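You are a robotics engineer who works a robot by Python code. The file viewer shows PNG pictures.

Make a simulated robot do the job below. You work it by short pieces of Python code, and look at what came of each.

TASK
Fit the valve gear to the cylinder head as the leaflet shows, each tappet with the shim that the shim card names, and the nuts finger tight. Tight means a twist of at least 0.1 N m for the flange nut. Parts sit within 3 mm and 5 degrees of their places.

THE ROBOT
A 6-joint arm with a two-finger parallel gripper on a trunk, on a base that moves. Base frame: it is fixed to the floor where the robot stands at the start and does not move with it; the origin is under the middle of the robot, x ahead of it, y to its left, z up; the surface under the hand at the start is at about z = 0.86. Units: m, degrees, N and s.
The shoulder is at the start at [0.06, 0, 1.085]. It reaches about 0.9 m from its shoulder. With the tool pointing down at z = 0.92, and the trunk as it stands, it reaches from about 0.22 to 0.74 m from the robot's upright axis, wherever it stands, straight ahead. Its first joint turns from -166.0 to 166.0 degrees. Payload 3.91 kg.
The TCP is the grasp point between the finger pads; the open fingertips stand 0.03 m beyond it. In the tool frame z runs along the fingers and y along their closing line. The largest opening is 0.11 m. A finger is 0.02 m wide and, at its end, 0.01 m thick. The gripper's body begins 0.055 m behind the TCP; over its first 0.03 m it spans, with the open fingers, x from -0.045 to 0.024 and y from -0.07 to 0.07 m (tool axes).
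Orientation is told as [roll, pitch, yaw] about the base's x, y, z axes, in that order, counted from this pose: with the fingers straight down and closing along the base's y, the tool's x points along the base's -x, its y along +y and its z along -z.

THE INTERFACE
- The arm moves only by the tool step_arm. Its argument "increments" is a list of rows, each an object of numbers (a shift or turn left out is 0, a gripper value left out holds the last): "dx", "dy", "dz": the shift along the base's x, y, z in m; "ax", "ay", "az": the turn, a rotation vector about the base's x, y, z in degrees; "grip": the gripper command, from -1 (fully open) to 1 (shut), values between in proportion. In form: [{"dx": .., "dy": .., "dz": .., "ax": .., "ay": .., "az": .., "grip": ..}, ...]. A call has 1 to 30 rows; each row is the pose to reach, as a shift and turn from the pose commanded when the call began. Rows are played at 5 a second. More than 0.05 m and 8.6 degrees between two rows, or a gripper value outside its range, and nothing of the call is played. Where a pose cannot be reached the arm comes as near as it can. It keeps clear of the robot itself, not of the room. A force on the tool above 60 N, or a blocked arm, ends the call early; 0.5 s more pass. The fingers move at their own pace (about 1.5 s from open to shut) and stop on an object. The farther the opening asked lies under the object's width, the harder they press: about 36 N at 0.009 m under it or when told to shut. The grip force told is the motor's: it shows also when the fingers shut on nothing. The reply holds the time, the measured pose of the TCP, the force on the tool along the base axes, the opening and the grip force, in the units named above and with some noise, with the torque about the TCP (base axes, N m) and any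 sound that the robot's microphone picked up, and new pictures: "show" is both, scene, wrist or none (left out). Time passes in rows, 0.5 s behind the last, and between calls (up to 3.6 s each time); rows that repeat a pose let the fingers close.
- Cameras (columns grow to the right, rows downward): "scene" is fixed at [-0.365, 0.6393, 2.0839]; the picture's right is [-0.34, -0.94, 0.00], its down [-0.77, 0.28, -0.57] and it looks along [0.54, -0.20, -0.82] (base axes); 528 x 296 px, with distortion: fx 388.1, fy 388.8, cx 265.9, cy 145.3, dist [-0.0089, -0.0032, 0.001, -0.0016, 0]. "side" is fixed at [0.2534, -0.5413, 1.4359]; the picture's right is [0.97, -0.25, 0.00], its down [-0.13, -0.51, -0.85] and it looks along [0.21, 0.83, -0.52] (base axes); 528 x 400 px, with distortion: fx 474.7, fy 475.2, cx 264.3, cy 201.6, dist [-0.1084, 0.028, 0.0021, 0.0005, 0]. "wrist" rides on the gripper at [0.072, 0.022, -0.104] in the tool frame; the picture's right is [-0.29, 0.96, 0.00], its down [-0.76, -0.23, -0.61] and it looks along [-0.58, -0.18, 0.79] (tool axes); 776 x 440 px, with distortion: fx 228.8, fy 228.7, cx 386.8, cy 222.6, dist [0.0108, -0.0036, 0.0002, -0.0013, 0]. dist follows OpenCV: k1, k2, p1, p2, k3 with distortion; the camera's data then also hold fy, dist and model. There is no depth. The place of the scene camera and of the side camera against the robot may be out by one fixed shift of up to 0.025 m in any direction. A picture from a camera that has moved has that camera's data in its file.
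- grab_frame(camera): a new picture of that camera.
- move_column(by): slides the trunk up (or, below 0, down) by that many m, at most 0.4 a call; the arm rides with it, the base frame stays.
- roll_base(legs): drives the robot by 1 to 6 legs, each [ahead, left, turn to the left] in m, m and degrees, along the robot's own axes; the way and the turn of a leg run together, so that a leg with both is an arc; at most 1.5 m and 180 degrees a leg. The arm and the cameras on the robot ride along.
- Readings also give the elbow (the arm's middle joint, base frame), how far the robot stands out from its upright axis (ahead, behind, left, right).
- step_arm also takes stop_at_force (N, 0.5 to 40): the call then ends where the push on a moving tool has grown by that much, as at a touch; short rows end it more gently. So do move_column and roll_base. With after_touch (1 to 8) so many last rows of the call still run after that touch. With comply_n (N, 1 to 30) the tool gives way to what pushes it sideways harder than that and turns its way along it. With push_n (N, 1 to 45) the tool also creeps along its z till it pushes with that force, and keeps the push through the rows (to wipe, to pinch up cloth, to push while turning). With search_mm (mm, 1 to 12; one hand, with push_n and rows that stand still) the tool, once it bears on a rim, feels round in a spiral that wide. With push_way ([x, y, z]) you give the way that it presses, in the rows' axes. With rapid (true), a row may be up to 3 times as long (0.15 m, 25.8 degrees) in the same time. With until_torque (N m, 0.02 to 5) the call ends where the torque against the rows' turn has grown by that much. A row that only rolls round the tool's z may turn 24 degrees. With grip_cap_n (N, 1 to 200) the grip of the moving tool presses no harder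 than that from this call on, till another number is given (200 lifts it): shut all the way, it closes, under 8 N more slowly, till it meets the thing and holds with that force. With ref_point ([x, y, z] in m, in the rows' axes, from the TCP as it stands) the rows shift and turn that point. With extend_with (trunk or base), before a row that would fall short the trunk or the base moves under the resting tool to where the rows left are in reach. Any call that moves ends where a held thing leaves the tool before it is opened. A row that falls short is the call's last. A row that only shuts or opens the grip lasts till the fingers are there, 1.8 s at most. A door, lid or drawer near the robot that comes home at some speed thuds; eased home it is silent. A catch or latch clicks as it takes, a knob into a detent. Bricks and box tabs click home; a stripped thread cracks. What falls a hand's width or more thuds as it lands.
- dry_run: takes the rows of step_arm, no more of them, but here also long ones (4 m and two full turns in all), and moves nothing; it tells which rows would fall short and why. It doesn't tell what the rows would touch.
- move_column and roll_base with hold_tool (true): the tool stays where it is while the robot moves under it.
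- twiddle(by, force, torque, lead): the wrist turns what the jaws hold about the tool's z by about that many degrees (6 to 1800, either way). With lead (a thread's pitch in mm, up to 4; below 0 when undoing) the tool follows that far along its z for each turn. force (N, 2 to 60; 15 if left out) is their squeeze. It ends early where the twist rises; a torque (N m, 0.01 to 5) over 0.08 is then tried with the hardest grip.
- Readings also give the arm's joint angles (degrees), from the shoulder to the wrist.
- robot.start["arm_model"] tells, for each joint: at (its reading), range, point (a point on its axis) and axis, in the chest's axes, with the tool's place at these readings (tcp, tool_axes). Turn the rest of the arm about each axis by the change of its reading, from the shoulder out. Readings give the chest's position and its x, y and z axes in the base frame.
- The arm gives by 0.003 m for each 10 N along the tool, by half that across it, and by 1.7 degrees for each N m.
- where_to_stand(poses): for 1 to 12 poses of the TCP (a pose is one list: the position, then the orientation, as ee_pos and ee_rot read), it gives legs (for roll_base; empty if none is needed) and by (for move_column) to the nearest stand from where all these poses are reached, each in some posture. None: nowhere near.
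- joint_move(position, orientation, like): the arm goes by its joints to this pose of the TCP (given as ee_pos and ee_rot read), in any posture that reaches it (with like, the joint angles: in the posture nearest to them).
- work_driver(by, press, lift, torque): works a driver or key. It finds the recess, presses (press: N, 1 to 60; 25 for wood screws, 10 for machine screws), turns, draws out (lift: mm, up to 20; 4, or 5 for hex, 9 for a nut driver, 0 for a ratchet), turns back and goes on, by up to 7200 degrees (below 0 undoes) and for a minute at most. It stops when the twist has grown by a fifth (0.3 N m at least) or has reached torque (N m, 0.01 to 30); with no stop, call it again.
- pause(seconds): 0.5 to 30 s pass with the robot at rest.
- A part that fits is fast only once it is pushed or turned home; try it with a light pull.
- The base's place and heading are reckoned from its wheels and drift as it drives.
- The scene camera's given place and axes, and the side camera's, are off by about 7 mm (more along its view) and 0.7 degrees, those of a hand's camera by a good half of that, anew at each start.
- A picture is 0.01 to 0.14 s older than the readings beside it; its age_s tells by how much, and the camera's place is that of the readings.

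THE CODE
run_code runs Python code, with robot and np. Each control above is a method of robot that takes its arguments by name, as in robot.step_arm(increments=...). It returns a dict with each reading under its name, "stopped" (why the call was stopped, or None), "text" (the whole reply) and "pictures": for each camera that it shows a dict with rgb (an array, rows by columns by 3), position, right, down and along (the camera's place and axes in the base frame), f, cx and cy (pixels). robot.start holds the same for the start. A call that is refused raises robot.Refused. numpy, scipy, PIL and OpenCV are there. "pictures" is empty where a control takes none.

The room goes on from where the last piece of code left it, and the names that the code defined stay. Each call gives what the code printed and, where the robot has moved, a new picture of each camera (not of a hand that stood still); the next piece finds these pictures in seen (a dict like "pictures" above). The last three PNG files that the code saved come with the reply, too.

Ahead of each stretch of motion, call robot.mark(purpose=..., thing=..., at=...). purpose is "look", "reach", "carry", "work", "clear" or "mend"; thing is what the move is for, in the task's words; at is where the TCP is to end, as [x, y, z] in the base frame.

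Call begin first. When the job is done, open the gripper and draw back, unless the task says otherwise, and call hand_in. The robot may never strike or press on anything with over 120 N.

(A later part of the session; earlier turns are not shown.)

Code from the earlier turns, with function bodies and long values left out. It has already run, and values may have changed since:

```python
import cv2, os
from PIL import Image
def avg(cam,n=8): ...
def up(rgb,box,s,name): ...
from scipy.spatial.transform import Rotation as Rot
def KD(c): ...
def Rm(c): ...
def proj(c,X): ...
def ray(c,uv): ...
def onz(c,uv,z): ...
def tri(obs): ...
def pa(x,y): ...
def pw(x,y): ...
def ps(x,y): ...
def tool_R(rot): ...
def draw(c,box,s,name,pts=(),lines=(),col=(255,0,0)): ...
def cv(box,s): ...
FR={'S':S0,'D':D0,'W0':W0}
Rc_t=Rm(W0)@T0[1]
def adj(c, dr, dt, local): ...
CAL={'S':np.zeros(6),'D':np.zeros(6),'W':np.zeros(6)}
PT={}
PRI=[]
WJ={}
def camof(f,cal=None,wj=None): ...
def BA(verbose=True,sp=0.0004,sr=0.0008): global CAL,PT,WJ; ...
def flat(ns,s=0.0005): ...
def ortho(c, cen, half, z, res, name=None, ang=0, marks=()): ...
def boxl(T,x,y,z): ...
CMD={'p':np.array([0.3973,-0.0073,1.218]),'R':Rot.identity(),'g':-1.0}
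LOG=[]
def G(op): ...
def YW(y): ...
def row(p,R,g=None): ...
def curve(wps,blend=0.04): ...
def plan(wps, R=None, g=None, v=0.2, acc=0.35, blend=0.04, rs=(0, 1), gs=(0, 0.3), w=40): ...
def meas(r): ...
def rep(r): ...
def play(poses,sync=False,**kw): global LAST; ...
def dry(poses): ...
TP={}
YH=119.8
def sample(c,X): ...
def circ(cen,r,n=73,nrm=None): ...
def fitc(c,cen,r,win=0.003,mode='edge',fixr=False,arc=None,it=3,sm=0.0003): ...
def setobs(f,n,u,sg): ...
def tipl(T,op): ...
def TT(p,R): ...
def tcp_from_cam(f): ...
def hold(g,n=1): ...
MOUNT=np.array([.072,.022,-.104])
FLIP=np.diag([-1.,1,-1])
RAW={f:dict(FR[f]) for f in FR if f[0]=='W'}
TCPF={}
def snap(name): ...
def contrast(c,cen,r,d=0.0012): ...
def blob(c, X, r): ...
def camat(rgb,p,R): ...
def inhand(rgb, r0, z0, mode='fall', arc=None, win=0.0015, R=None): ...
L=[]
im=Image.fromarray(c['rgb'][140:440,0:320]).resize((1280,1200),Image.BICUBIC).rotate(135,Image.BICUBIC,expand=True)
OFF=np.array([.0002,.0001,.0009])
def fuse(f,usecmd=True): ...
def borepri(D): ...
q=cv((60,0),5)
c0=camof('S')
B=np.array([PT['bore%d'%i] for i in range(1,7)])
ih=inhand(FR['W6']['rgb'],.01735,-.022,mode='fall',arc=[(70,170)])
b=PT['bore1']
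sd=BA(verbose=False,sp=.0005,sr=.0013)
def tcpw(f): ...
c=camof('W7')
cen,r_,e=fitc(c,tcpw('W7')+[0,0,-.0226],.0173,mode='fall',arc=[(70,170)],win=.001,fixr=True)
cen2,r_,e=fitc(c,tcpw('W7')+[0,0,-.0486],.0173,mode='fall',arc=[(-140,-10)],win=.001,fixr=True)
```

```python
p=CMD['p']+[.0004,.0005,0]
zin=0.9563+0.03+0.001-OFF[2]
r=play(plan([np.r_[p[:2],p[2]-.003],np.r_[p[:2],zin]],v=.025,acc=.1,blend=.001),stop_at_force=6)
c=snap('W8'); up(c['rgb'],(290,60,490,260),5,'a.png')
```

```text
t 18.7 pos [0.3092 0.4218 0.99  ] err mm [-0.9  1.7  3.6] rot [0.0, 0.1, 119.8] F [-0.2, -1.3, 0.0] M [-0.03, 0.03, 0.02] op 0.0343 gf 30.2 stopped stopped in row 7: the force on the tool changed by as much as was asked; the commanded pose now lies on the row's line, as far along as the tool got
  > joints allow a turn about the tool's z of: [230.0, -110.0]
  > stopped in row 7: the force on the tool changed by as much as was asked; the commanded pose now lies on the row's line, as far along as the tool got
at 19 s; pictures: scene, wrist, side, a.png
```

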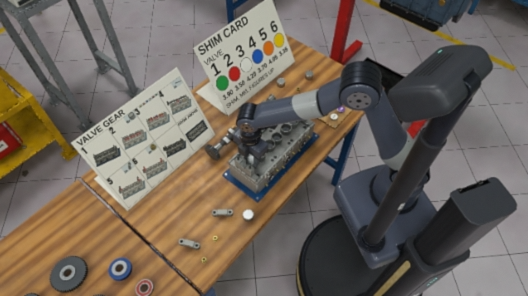

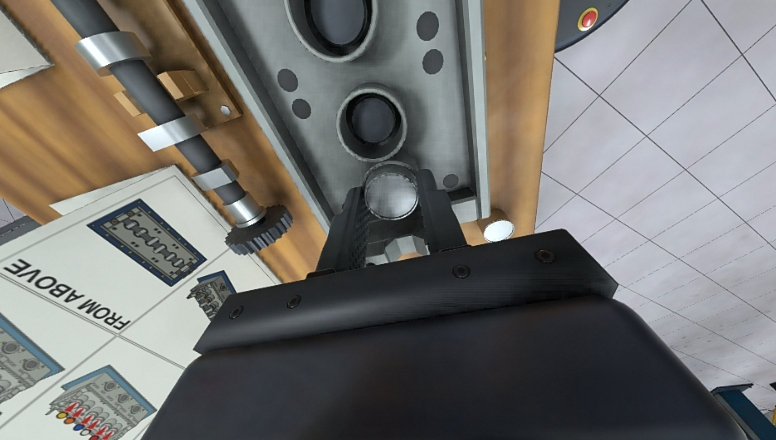

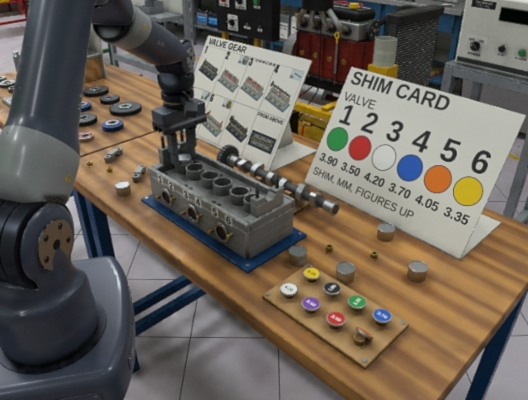

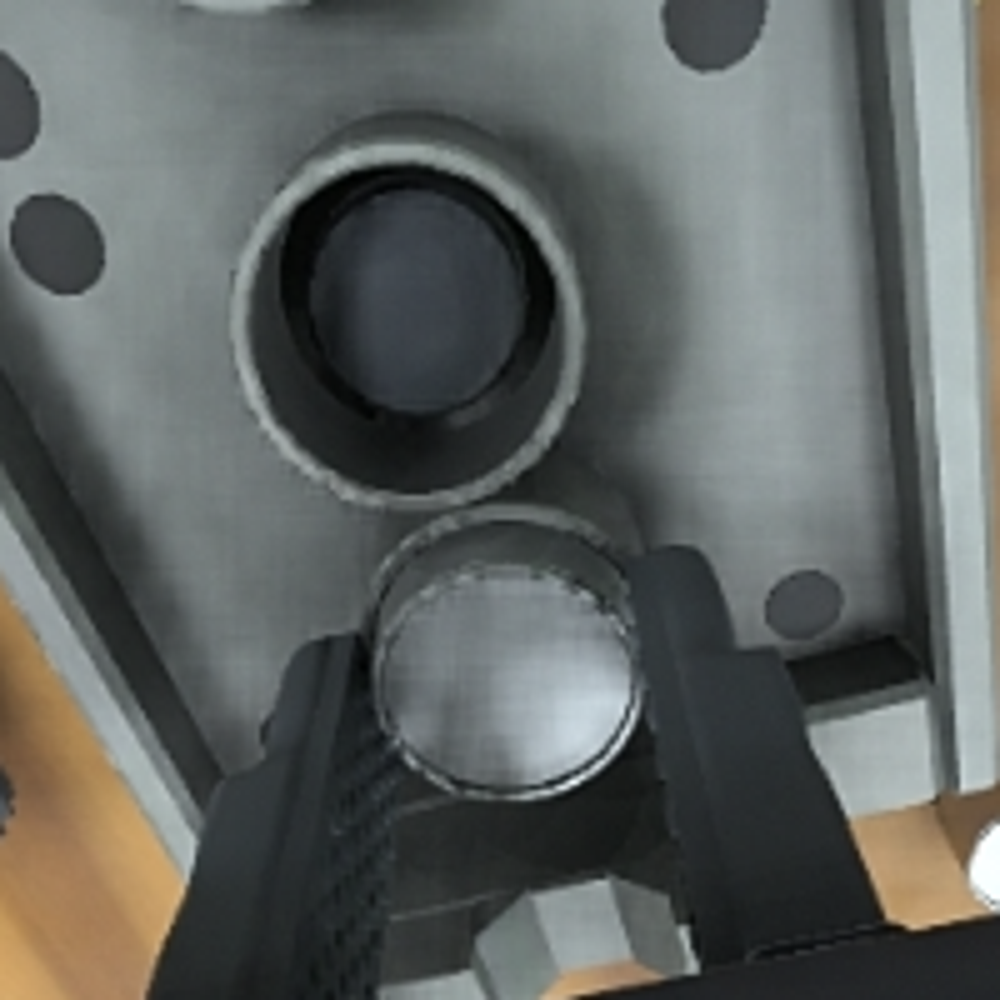

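```python
CMD['p'][:2]=p[:2]
def relocate(f,ns,arcs=None,r0=.019):
    # TCP position from known bore rims in this picture
    c=camof(f); us=[]
    for k,n in enumerate(ns):
        cen,r_,e=fitc(c,PT[n],r0,win=.002,mode='ridge',arc=arcs[k] if arcs else None); us.append((PT[n],proj(c,cen),r_,cen))
    return us
for u in relocate('W8',['bore2','bore3'],[None,[(40,200)]]): print(u[3]-u[0],u[2])
print(TCPF['W8'][0])
obs=[]
for f in ('W6','W7','W8'):
    c=camof(f); 
    for dz in (.018,):
        cen,r_,e=fitc(c,PT['bore2']-[0,0,dz],.0135,win=.003,mode='fall'); print(f,cen-PT['bore2'],r_,e); obs.append((c,proj(c,cen)))
        d=cen-c['position']; t=np.linalg.lstsq(d[:2,None],PT['bore2'][:2]-c['position'][:2],rcond=None)[0][0]; print('   depth',PT['bore2'][2]-(c['position']+t*d)[2], r_*t)
c=camof('W0')
for n in ('bore5','bore6'):
    cen,r_,e=fitc(c,PT[n]-[0,0,.018],.0135,win=.003,mode='fall',arc=[(20,150)],fixr=True); d=cen-c['position']; t=np.linalg.lstsq(d[:2,None],PT[n][:2]-c['position'][:2],rcond=None)[0][0]; print(n,'depth',PT[n][2]-(c['position']+t*d)[2])
FR['Dn2']=robot.grab_frame(camera='side')['pictures']['side']; up(FR['Dn2']['rgb'],(150,125,220,195),12,'a.png')
```

```text
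[-0.0008  0.0013  0.    ] 0.019170551861924547
[-0.0004  0.001   0.    ] 0.01905746743067155
[0.3094 0.4213 0.9906]
W6 [ 0.0002  0.0002 -0.018 ] 0.013028424527371896 0.00014937380532313463
   depth 0.017006265878313886 0.012973682808238667
W7 [ 0.0001  0.0002 -0.018 ] 0.013083805456454408 7.337025050777243e-05
   depth 0.01700542079051559 0.013009720830052222
W8 [-0.0007  0.0016 -0.018 ] 0.013230393946445944 8.51690119075549e-05
   depth 0.0118482072171463 0.012706665389902113
bore5 depth 0.016968336029606568
bore6 depth 0.016413100304905837
at 19 s; pictures: a.png
```

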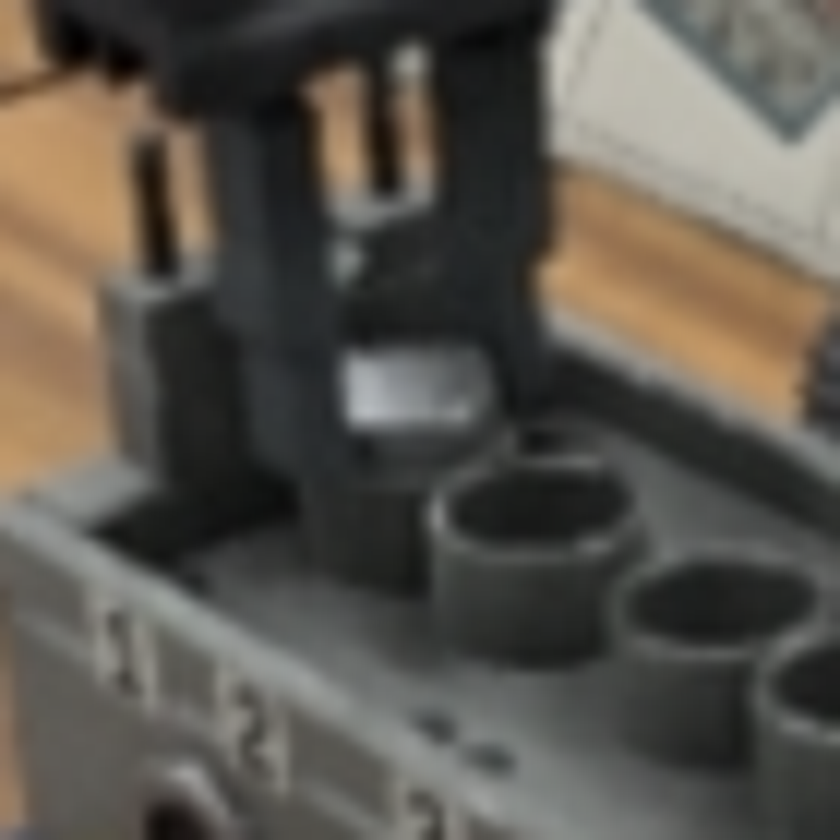

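```python
CMD['p'][2]=0.9895-OFF[2]
ZT=0.8822
def fl(v): return [float(x) for x in v]
def release(op,up_=0.03,thing='tappet'):
    robot.mark(purpose='clear',thing=thing,at=fl(CMD['p']+[0,0,up_]))
    return play(hold(G(op),1))
def hover_tappet(n,via,yaw=YH,op=.052,rs=(0,1),blend=.05):
    t=PT[n]; robot.mark(purpose='reach',thing='tappet',at=fl([t[0],t[1],ZT+.022]))
    ps_=plan(via+[np.r_[t[:2],ZT+.03+.015]-OFF],YW(yaw),G(op),v=.22,blend=blend,rs=rs,gs=(.1,.4)); print(len(ps_))
    return play(ps_)
def look_tappet(n,f):
    c=snap(f); cen,rr,e=fitc(c,np.r_[PT[n][:2],ZT],0.0173,win=.003,mode=[1,0,-1.]); ct=contrast(c,cen,rr)
    print(n,'d',(cen-PT[n])*1e3,'r',rr,'e',e,'ct',ct,'from tcp',(cen-TCPF[f][0])*1e3)
    draw(c,(300,100,490,270),5,'a.png',[],[circ(cen,rr)])
    ok=ct>40 and e<.00025 and abs(rr-.0173)<.0006
    if ok: setobs(f,n,proj(c,cen),.2)
    return ok,cen
def grip_tappet(cen,f):
    tgt=np.r_[CMD['p'][:2]+(cen-TCPF[f][0])[:2],ZT+.0225-OFF[2]]
    ps_=plan([tgt],v=.08,acc=.2); ps_+=[(ps_[-1][0],ps_[-1][1],None),(ps_[-1][0],ps_[-1][1],G(.026))]
    return play(ps_)
release(.048)
p=CMD['p']; t=PT['tF']
hover_tappet('tF',[np.r_[p[:2],1.07],np.r_[t[:2],1.07]],blend=[.025,.06])
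ok,cen=look_tappet('tF','W9'); print(ok)
if ok: grip_tappet(cen,'W9')
FR['Dn2']=robot.grab_frame(camera='side')['pictures']['side']; up(FR['Dn2']['rgb'],(150,125,220,195),12,'b.png')
```

```text
t 19.2 pos [0.3091 0.4219 0.9904] err mm [-1.   1.8  1.8] rot [0.1, 0.1, 119.8] F [0.6, 0.5, -0.4] M [0.0, 0.02, -0.01] op 0.0482 gf 0.0 stopped None
  > mean force: [0.15, -0.13, -0.17]
  > joints allow a turn about the tool's z of: [230.0, -110.0]
12
t 22.0 pos [0.1622 0.4845 0.9277] err mm [-0.8 -0.7  1.4] rot [0.0, 0.1, 119.8] F [-0.6, -0.6, -1.4] M [-0.03, -0.01, 0.02] op 0.0515 gf 0.1 stopped None
  > joints allow a turn about the tool's z of: [210.0, -130.0]
tF d [-0.6003  0.3434  0.184 ] r 0.017483292796047503 e 5.411236643549012e-05 ct 90.4553946349909 from tcp [ -0.2757   0.7689 -44.9739]
True
t 23.7 pos [0.1627 0.4858 0.9056] err mm [-0.  -0.2  1.8] rot [0.1, 0.2, 119.8] F [1.2, 0.3, 1.7] M [0.0, -0.02, -0.01] op 0.0344 gf 30.3 stopped None
  > mean force: [-0.18, 0.28, 0.45]
  > joints allow a turn about the tool's z of: [210.0, -130.0]
at 24 s; pictures: scene, wrist, side, a.png, b.png
```

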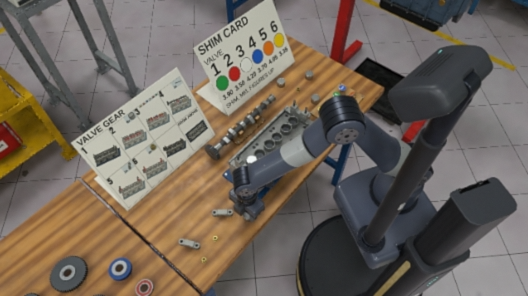

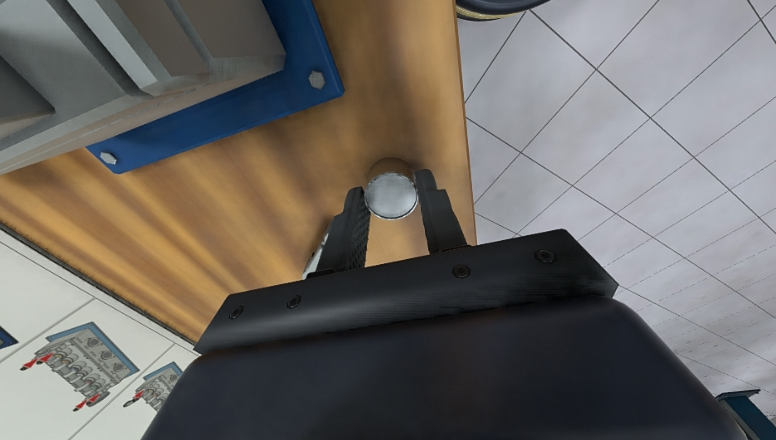

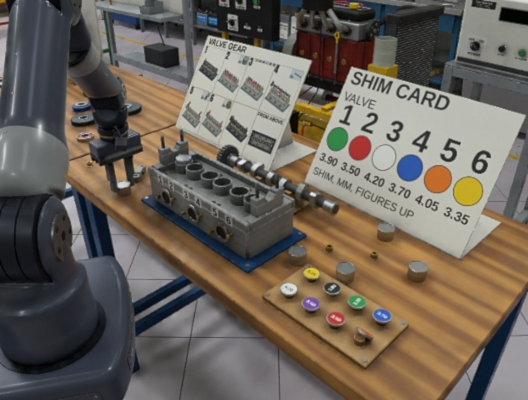

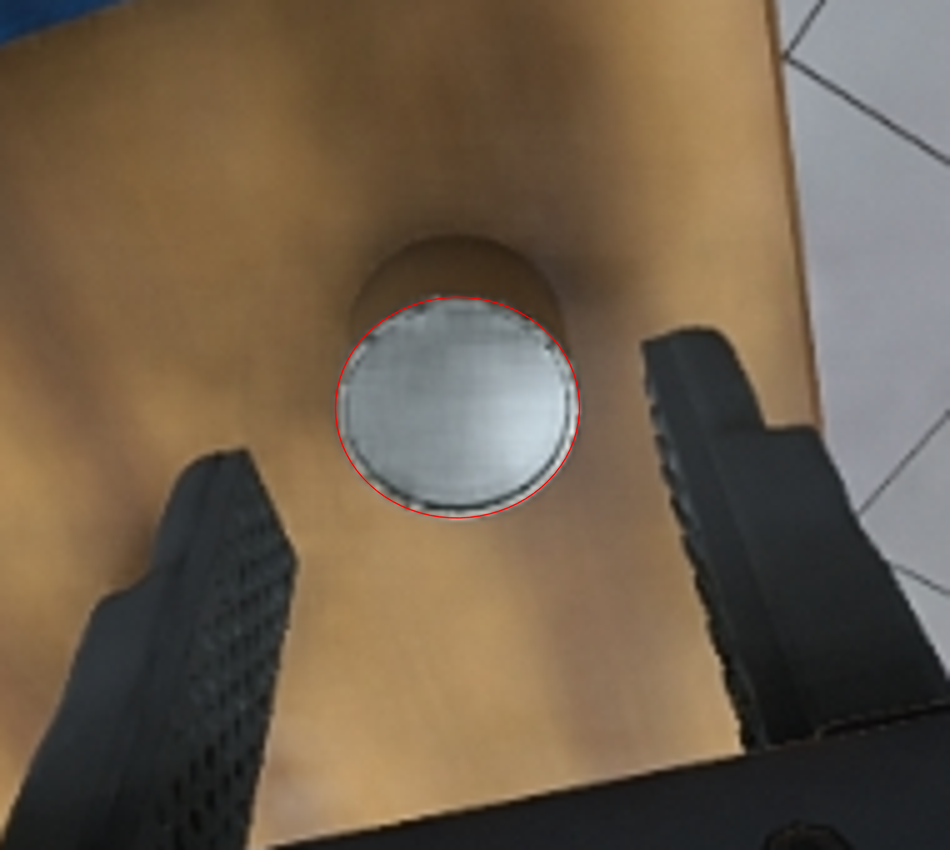

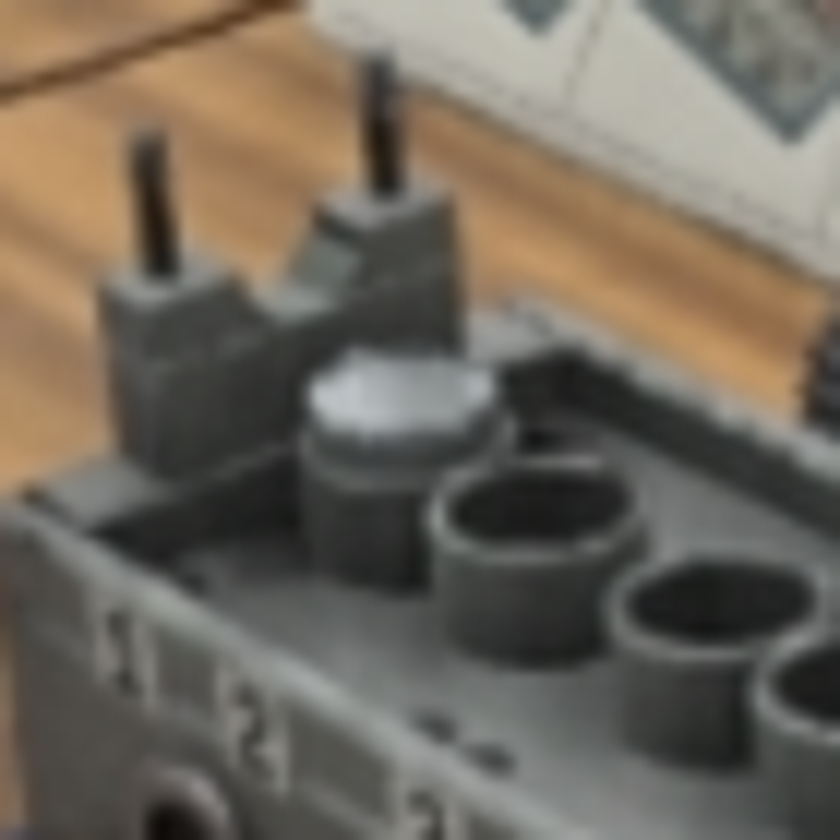

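```python
def fuse(f,usecmd=True):
    c=RAW[f]; Rt=Rm(c).T@Rc_t; p1=c['position']-Rt@MOUNT; R1=Rot.from_matrix(Rt@FLIP)
    p2,R2=TP[f][2]; p=(p1+p2)/2; R=Rot.concatenate([R1,R2]).mean()
    if usecmd and f!='W0' and np.linalg.norm(p-TP[f][0])<.005:
        w=np.array([.75,.75,.85]); p=(1-w)*p+w*(TP[f][0]+OFF)
        R=Rot.concatenate([R,TP[f][1]]).mean(weights=[.6,.4])
    TCPF[f]=(p,R); Rt=R.as_matrix()@FLIP; q=dict(c); q['position']=p+Rt@MOUNT; q['right'],q['down'],q['along']=Rc_t@Rt.T; FR[f]=q
E=np.array([m[0]-p for p,R,m in LOG]); print(E.mean(0)*1e3,E.std(0)*1e3)
c=snap('W10')
Image.fromarray(c['rgb'][290:440,0:210]).resize((1260,900),Image.BICUBIC).rotate(180).save('b.png')
for n in ('b3',):
    setobs('W10',n,proj(c,blob(c,PT[n],.008)),.3)
def carry_tappet(i,via,f,blend=.05,rs=(0,1)):
    b=PT['bore%d'%i]; robot.mark(purpose='carry',thing='tappet',at=fl([b[0],b[1],.989]))
    ps_=plan(via+[np.r_[b[:2],1.011]-OFF],YW(YH),v=.22,blend=blend,rs=rs); print(len(ps_))
    return play(ps_)
def look_bore(i,f):
    c=snap(f); ds=[];L=[]
    cand=[(i,[(-150,0)],.5),(i+1,None,1),(i+2,[(40,200)],.5)]
    for k,arc,w in cand:
        if k>6: continue
        n='bore%d'%k; cen,r_,e=fitc(c,PT[n],0.019,win=.0018,mode='ridge',arc=arc,fixr=(arc is not None)); print(n,((cen-PT[n])*1e3).round(2),round(r_,5),round(e,5)); L.append(circ(cen,r_))
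        if e<.0002: ds.append((cen-PT[n],w)); setobs(f,n,proj(c,cen),.2/w)
    d=sum(a*w for a,w in ds)/sum(w for a,w in ds); T=TCPF[f][0]
    top,r_,e=fitc(c,T+[0,0,-.023],.0173,mode='fall',arc=[(70,170)],win=.0012,fixr=True); L.append(circ(top,.0173))
    bot,r_,e2=fitc(c,T+[0,0,-.049],.0173,mode='fall',arc=[(-140,-10)],win=.0012,fixr=True); L.append(circ(bot,.0173))
    print('in hand top',((top-T)*1e3).round(2),e,'bottom',((bot-T)*1e3).round(2),e2)
    corr=(PT['bore%d'%i]+d-(top+bot)/2)[:2]; print('corr',corr*1e3)
    draw(c,(290,0,490,240),4,'a.png',[],L); return corr
p=CMD['p']; b=PT['bore2']
carry_tappet(2,[np.r_[p[:2],1.10],np.r_[b[:2],1.10]],'W11',blend=[.08,.05])
corr=look_bore(2,'W11')
```

```text
[-0.1579  0.1554  1.5012] [0.458  0.7487 0.8772]
13
t 26.6 pos [0.3317 0.385  1.0118] err mm [1.3 0.3 1.7] rot [0.2, 0.2, 119.8] F [0.0, 0.8, -0.3] M [0.0, -0.02, -0.01] op 0.0344 gf 30.4 stopped None
  > joints allow a turn about the tool's z of: [230.0, -100.0]
bore2 [-0.3  -0.11  0.  ] 0.019 0.0001
bore3 [-0.4   0.03  0.  ] 0.01907 0.0001
bore4 [-0.22 -0.15  0.  ] 0.019 6e-05
in hand top [ -0.07   0.79 -23.  ] 3.988299001279373e-05 bottom [  0.03   0.43 -49.  ] 7.936168272795464e-05
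corr [-0.6568 -0.6704]
at 27 s; pictures: scene, wrist, side, b.png, a.png
```

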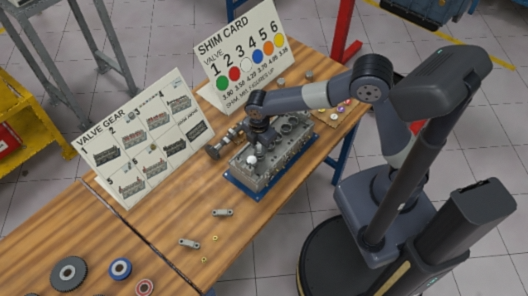

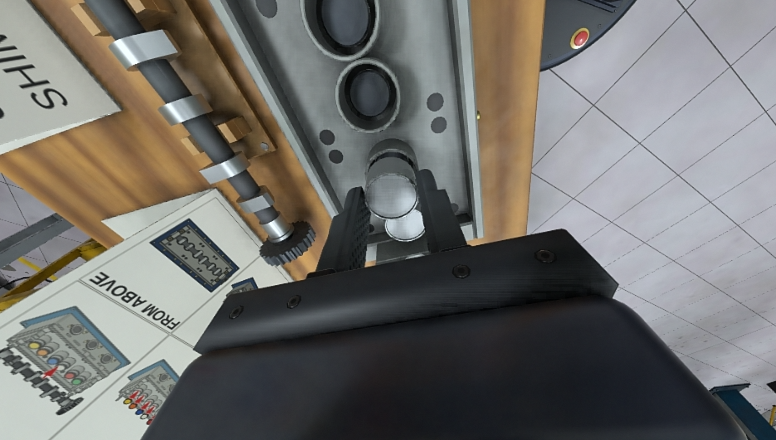

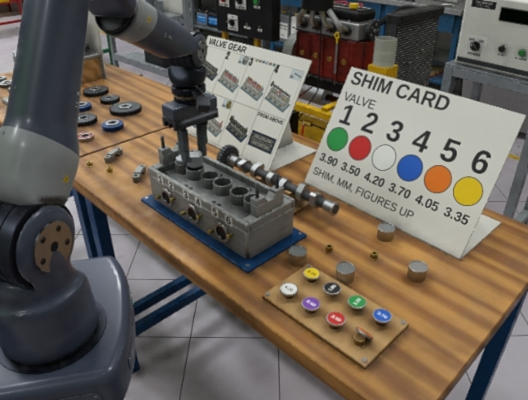

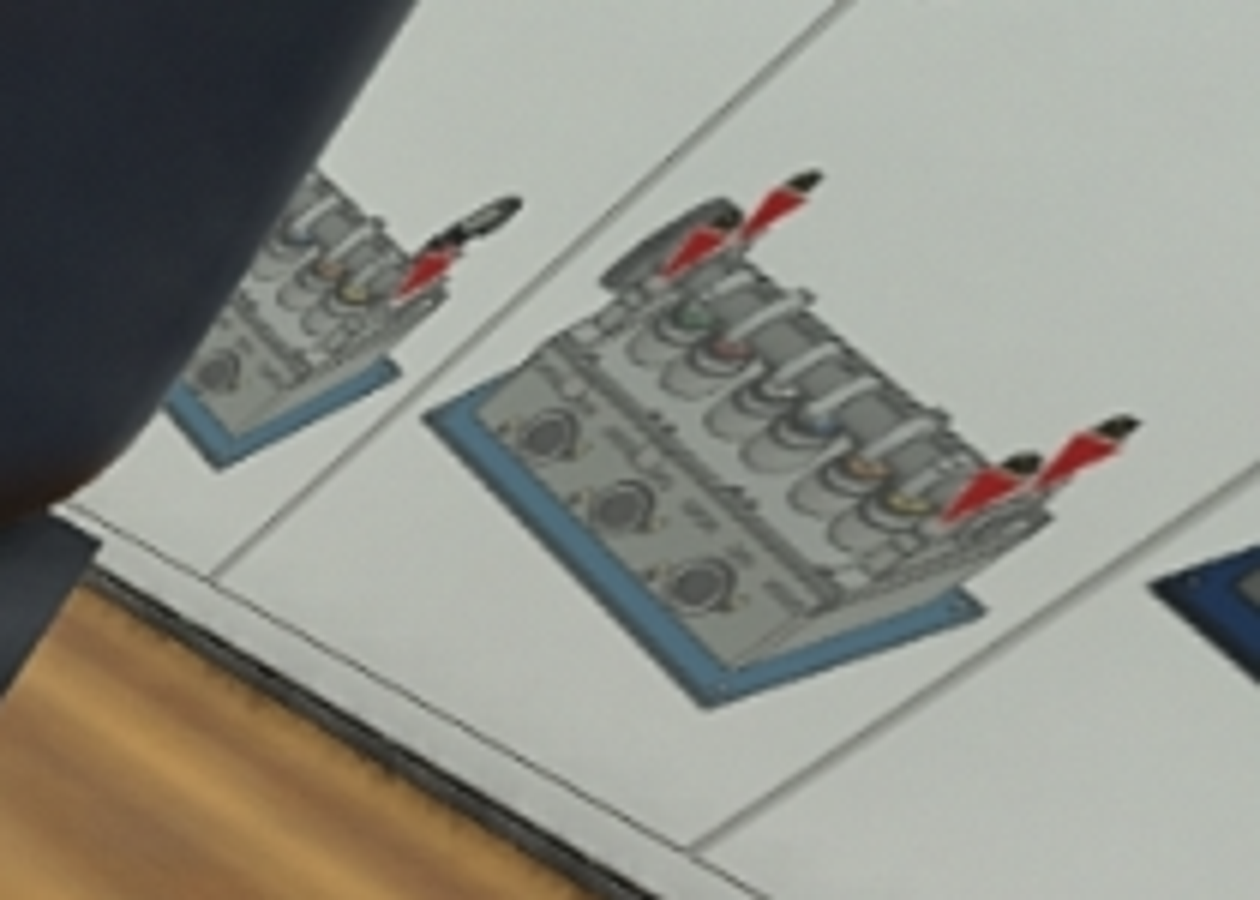

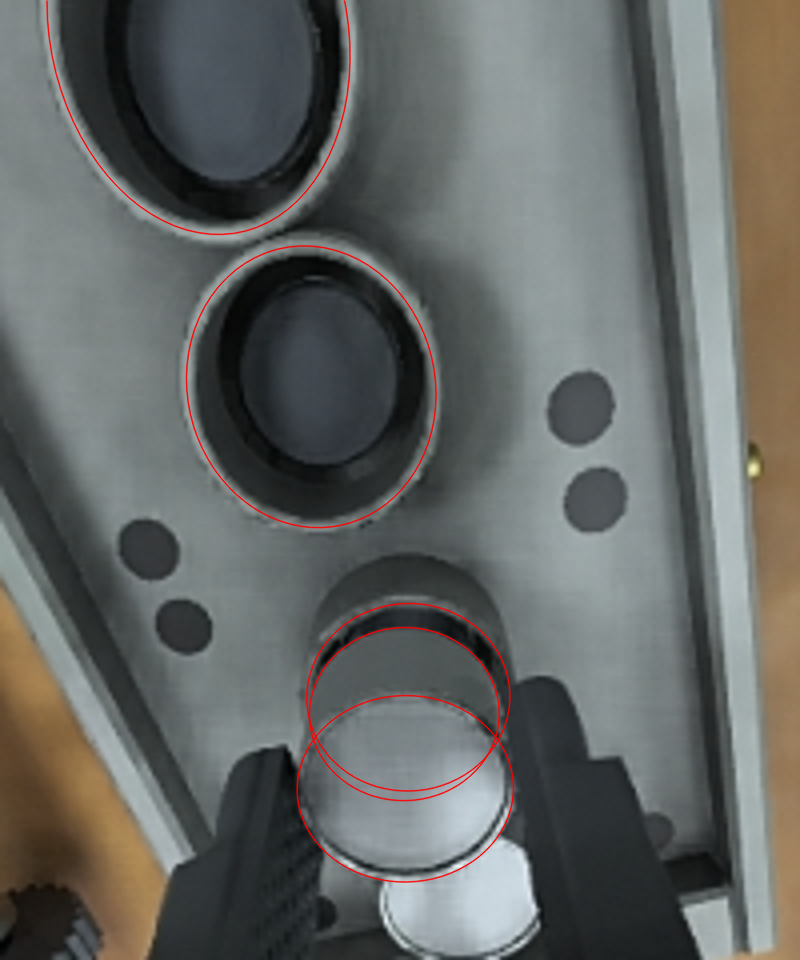

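```python
def guarded(ps_,F,**kw):
    p0=CMD['p'].copy(); r=play(ps_,stop_at_force=F,**kw)
    if r['stopped']:
        pts_=np.array([p0]+[q[0] for q in ps_]); m=meas(r)[0]-OFF
        u=np.linspace(0,len(pts_)-1,400); dense=np.stack([np.interp(u,np.arange(len(pts_)),pts_[:,k]) for k in range(3)],1)
        CMD['p']=dense[np.argmin(np.linalg.norm(dense-m,axis=1))]; print('cmd now',CMD['p'])
    return r
def seat_tappet(corr):
    p=CMD['p']+np.r_[corr,0]
    r=guarded(plan([np.r_[p[:2],p[2]-.003],np.r_[p[:2],0.9895-OFF[2]]],v=.025,acc=.1,blend=.001),6)
    return CMD['p'][2]<0.992
ok=seat_tappet(corr); print(ok)
if ok:
    release(.048)
    p=CMD['p']; t=PT['tA']
    hover_tappet('tA',[np.r_[p[:2],1.085],np.r_[t[:2],1.085]],blend=[.04,.04])
    ok,cen=look_tappet('tA','W12'); print(ok)
    if ok: grip_tappet(cen,'W12')
```

```text
t 28.1 pos [0.3293 0.3847 0.9917] err mm [-0.4  0.6  3.1] rot [0.1, 0.2, 119.8] F [0.2, 1.2, -0.7] M [0.01, 0.0, 0.02] op 0.0344 gf 30.4 stopped None
  > joints allow a turn about the tool's z of: [230.0, -100.0]
True
t 28.7 pos [0.3294 0.3847 0.9921] err mm [-0.3  0.6  3.5] rot [0.2, 0.2, 119.8] F [0.5, -0.3, 0.2] M [-0.01, 0.02, 0.0] op 0.0481 gf 0.2 stopped None
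  > mean force: [-0.13, 0.15, -0.74]
  > joints allow a turn about the tool's z of: [230.0, -100.0]
16
t 32.4 pos [0.491  0.1327 0.9275] err mm [ 1.9 -0.2  1.2] rot [0.2, 0.2, 119.8] F [0.4, -0.9, -0.7] M [0.0, 0.03, -0.01] op 0.0523 gf 0.1 stopped None
  > joints allow a turn about the tool's z of: [270.0, -70.0]
tA d [-0.8782  0.0972  0.1103] r 0.017410068954436624 e 9.523605940236525e-05 ct 103.57190073425284 from tcp [ -1.0916   0.0815 -45.0841]
True
t 34.1 pos [0.4888 0.1327 0.9051] err mm [ 0.8 -0.3  1.3] rot [0.2, 0.1, 119.8] F [-0.2, 1.0, 0.0] M [0.01, -0.01, 0.01] op 0.0344 gf 29.6 stopped None
  > mean force: [0.0, 0.1, -0.33]
  > joints allow a turn about the tool's z of: [270.0, -70.0]
at 34 s; pictures: scene, wrist, side, a.png
```

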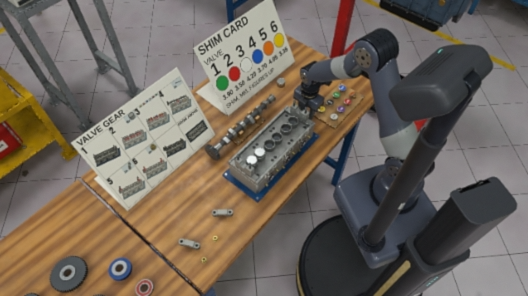

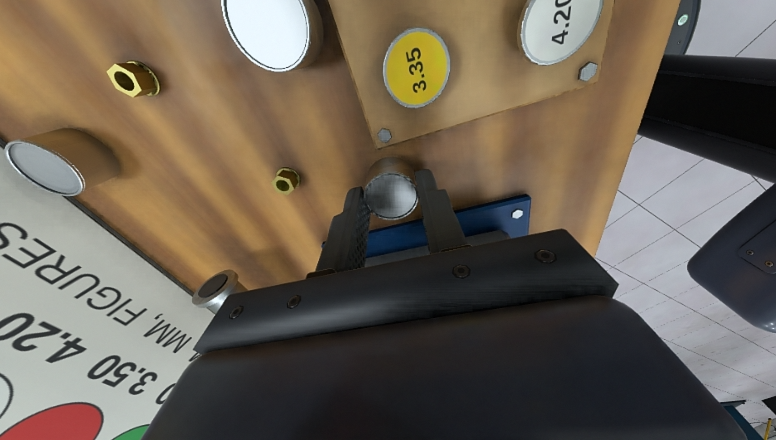

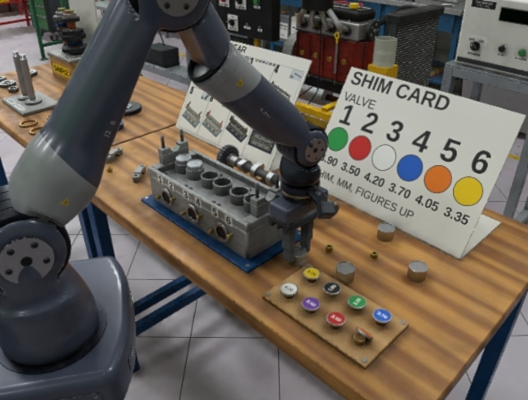

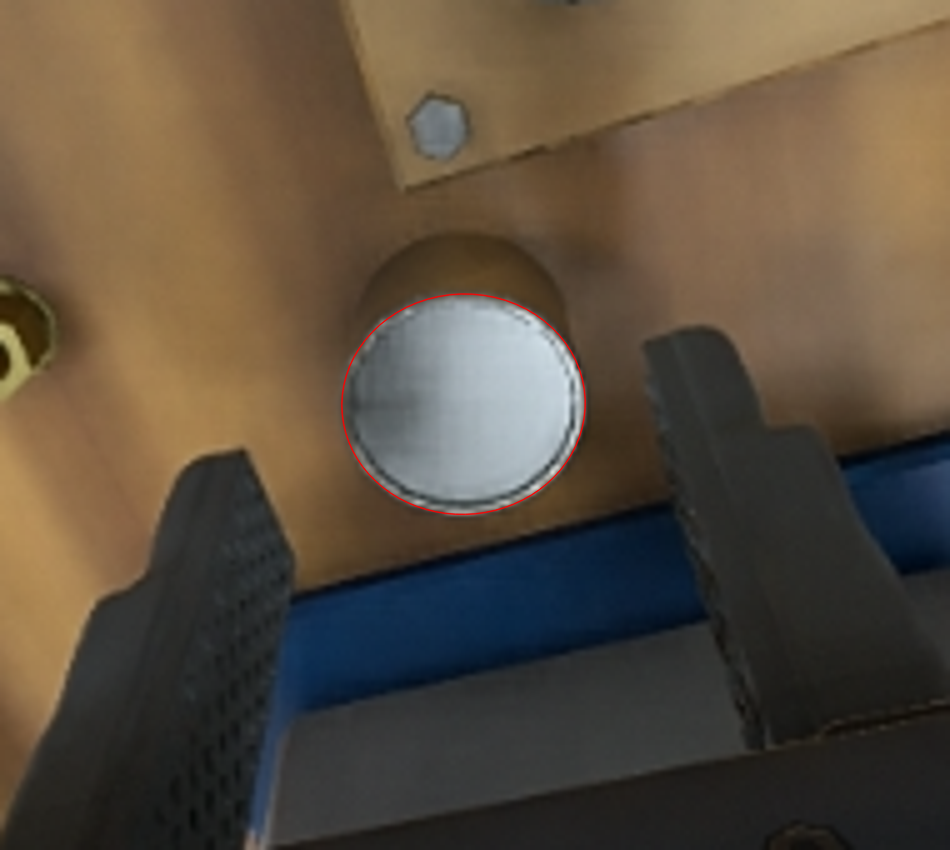

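```python
snap('W13')
p=CMD['p']; b=PT['bore3']
carry_tappet(3,[np.r_[p[:2],1.095],np.r_[b[:2],1.095]],'W14',blend=[.05,.05])
corr=look_bore(3,'W14'); os.replace('a.png','b.png')
if np.linalg.norm(corr)<.002 and seat_tappet(corr):
    release(.048)
    p=CMD['p']; t=PT['tB']
    hover_tappet('tB',[np.r_[p[:2],1.08],np.r_[t[:2],1.08]],blend=[.04,.08])
    ok,cen=look_tappet('tB','W15'); print(ok)
    if ok: grip_tappet(cen,'W15')
```

```text
15
t 37.5 pos [0.3571 0.339  1.0124] err mm [-0.   0.3  2.3] rot [0.1, 0.1, 119.8] F [-0.1, 0.3, -1.3] M [-0.01, 0.0, -0.02] op 0.0343 gf 29.6 stopped None
  > joints allow a turn about the tool's z of: [240.0, -100.0]
bore3 [ 0.09 -0.19  0.  ] 0.019 0.00016
bore4 [ 0.14 -0.29  0.  ] 0.01899 0.00011
bore5 [ 0.19 -0.28  0.  ] 0.019 5e-05
in hand top [ -0.01   0.61 -23.  ] 6.585099761972113e-05 bottom [  0.16   0.34 -49.  ] 9.33688165830279e-05
corr [ 0.1255 -0.6127]
t 39.0 pos [0.357  0.3387 0.9907] err mm [-0.2  0.6  2.1] rot [0.2, 0.1, 119.8] F [-1.0, 0.8, -1.3] M [0.02, -0.02, 0.02] op 0.0343 gf 29.3 stopped None
  > joints allow a turn about the tool's z of: [240.0, -100.0]
t 39.7 pos [0.3573 0.3388 0.9905] err mm [0.1 0.7 1.9] rot [0.0, 0.0, 119.8] F [-0.8, 1.0, 0.7] M [0.01, 0.01, -0.01] op 0.0482 gf 0.0 stopped None
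  > mean force: [-0.08, 0.36, -0.08]
  > joints allow a turn about the tool's z of: [240.0, -100.0]
16
t 43.8 pos [0.559  0.0622 0.9272] err mm [ 0.8 -0.3  0.9] rot [0.0, 0.0, 119.8] F [0.5, -0.3, -0.6] M [0.03, -0.01, 0.0] op 0.0519 gf 0.1 stopped None
  > joints allow a turn about the tool's z of: [280.0, -60.0]
tB d [-0.3751 -0.3955  0.1406] r 0.01739511228459849 e 9.736166498777962e-05 ct 91.54094543708881 from tcp [ -0.4934  -0.3127 -44.9049]
True
t 45.6 pos [0.5562 0.0627 0.905 ] err mm [-1.5  0.5  1.2] rot [0.0, 0.0, 119.8] F [-0.1, -0.5, 0.1] M [-0.02, 0.01, 0.0] op 0.0341 gf 28.6 stopped None
  > mean force: [-0.09, -0.34, -0.19]
  > joints allow a turn about the tool's z of: [280.0, -60.0]
at 46 s; pictures: scene, wrist, side, b.png, a.png
```

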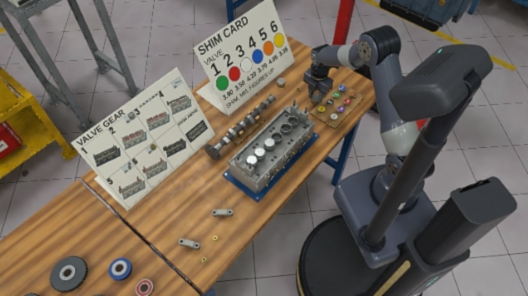

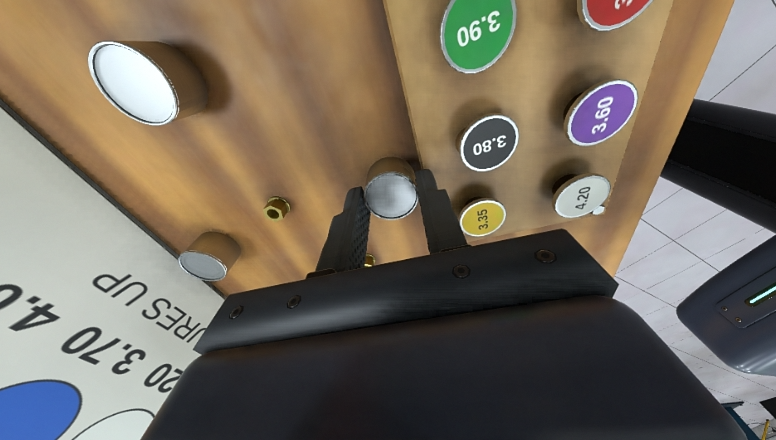

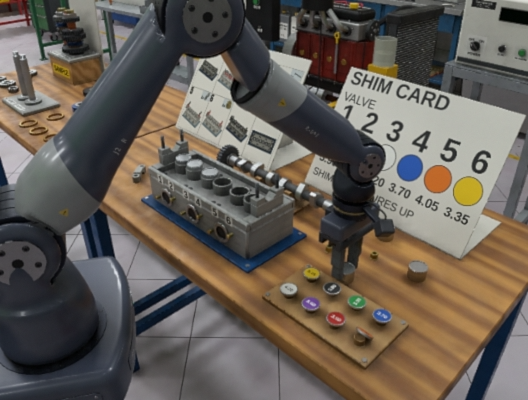

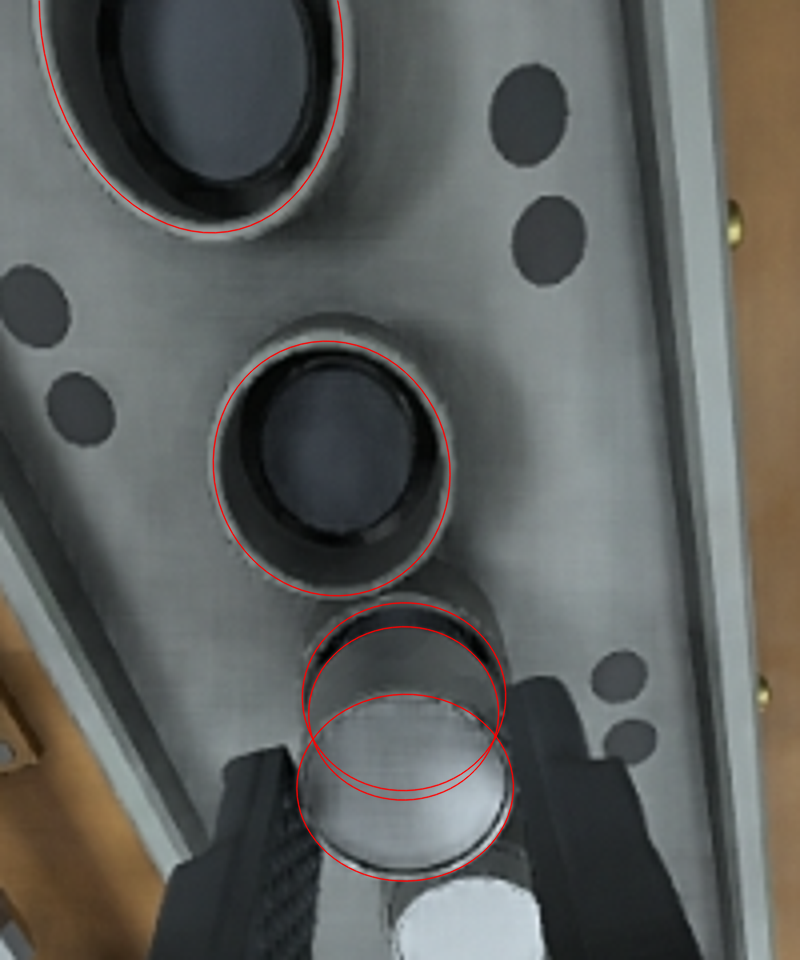

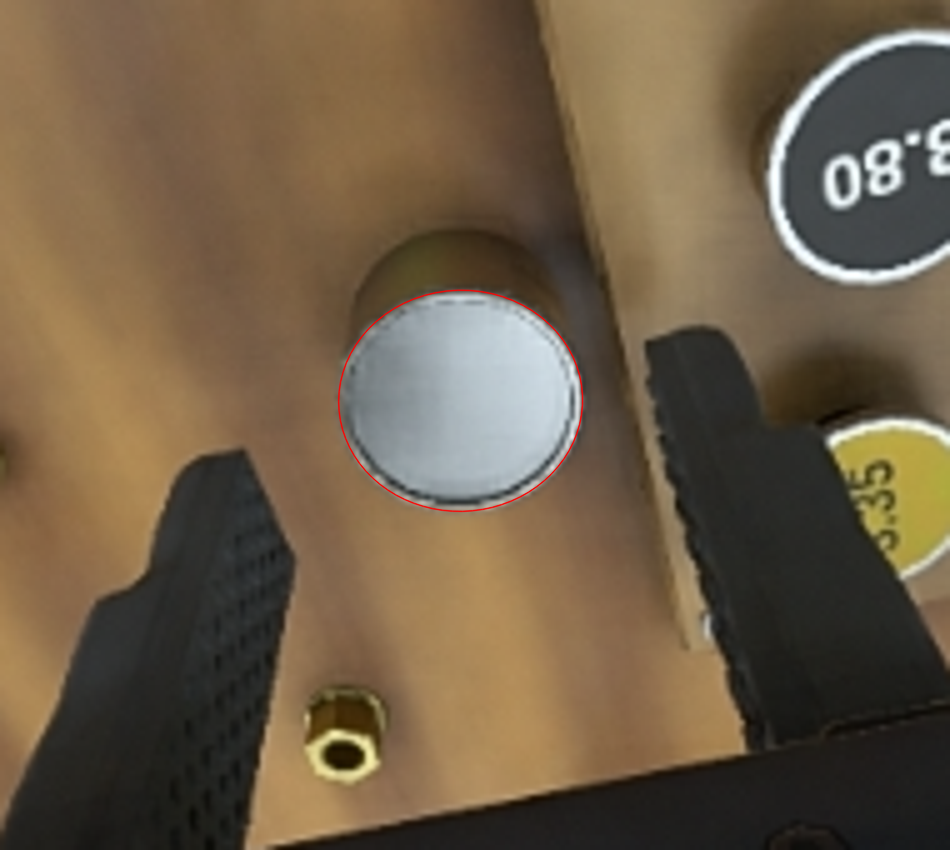

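```python
snap('W16')
p=CMD['p']; b=PT['bore4']
carry_tappet(4,[np.r_[p[:2],1.095],np.r_[b[:2],1.095]],'W17',blend=[.1,.05])
corr=look_bore(4,'W17'); os.replace('a.png','b.png')
if np.linalg.norm(corr)<.002 and seat_tappet(corr):
    release(.048)
    p=CMD['p']; t=PT['tD']
    hover_tappet('tD',[np.r_[p[:2],1.08],np.r_[t[:2]+[-.02,.0],1.08]],blend=[.04,.12])
    ok,cen=look_tappet('tD','W18'); print(ok)
    if ok: grip_tappet(cen,'W18')
cR=onz(camof('W1'),[248.3,178.3],.858); cL=onz(camof('W6'),cv((60,0),5)(395,303),.858); print(cR,cL)
u=(cR-cL)/np.linalg.norm(cR-cL); nrm=np.array([-u[1],u[0],0]); print('normal az',np.degrees(np.arctan2(nrm[1],nrm[0])),'tE dist',(cL-PT['tE'])@nrm,'tD',(cL-PT['tD'])@nrm)
d=cv((60,20),3); X=tri([(camof('D'),d(1397,287)),(camof('S'),[272.5,-1.])]); print(X)
# yellow dot on the card
X=tri([(camof('D'),d(1224,513)),(camof('W1'),[154,288]),(camof('S'),[279,40.5])]); print(X,(X[0]-cL)@nrm)
```

```text
15
t 49.7 pos [0.3785 0.3027 1.0097] err mm [ 0.9 -0.6 -0.4] rot [0.1, 0.1, 119.8] F [-0.3, -0.1, -0.9] M [0.02, 0.02, 0.0] op 0.0343 gf 35.7 stopped None
  > joints allow a turn about the tool's z of: [240.0, -90.0]
bore4 [0.07 0.13 0.  ] 0.019 0.0001
bore5 [0.02 0.1  0.  ] 0.01911 8e-05
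bore6 [ 0.24 -0.05  0.  ] 0.019 5e-05
in hand top [ -0.06   0.72 -23.  ] 2.602493965816674e-05 bottom [  0.1    0.24 -49.  ] 8.654938542760859e-05
corr [-0.0788 -0.2646]
t 51.3 pos [0.3777 0.3041 0.9912] err mm [0.1 1.  2.6] rot [0.1, 0.0, 119.8] F [-0.5, 0.5, 0.0] M [0.0, 0.02, -0.01] op 0.0343 gf 35.5 stopped None
  > joints allow a turn about the tool's z of: [240.0, -90.0]
t 51.8 pos [0.3785 0.3042 0.9898] err mm [0.9 1.1 1.2] rot [0.2, 0.1, 119.8] F [-1.0, -0.1, 1.0] M [-0.02, -0.02, -0.02] op 0.0483 gf 0.1 stopped None
  > mean force: [-0.41, -0.18, 0.28]
  > joints allow a turn about the tool's z of: [240.0, -90.0]
17
t 56.4 pos [0.689  0.0318 0.9272] err mm [-1.1  0.1  0.9] rot [0.2, -0.1, 119.8] F [0.1, -0.4, 0.4] M [-0.01, 0.0, 0.04] op 0.0521 gf 0.0 stopped None
  > joints allow a turn about the tool's z of: [290.0, -50.0]
tD d [ 1.1385 -1.0954  0.1417] r 0.017411826408643194 e 5.2773758803134094e-05 ct 76.58272255083938 from tcp [  1.4443  -1.0609 -44.9425]
True
t 58.3 pos [0.6914 0.0314 0.9051] err mm [-0.2  0.7  1.3] rot [0.1, -0.1, 120.0] F [-0.1, -0.8, -0.2] M [0.0, -0.03, -0.02] op 0.0345 gf 28.7 stopped None
  > mean force: [-0.18, -0.18, -0.23]
  > joints allow a turn about the tool's z of: [290.0, -50.0]
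[0.8009 0.0557 0.858 ] [0.6029 0.4236 0.858 ]
normal az 28.2810873851355 tE dist 0.04809087071937611 tD 0.10866188482023932
(array([0.9203, 0.1162, 1.12  ]), [array([-1.9,  1.8]), array([-0. , -1.2])])
(array([0.8332, 0.1166, 0.9731]), [array([0.2, 0.1]), array([ 3.6, -0.8]), array([-0.1, -0.5])]) 0.05734713573290793
at 58 s; pictures: scene, wrist, side, b.png, a.png
```

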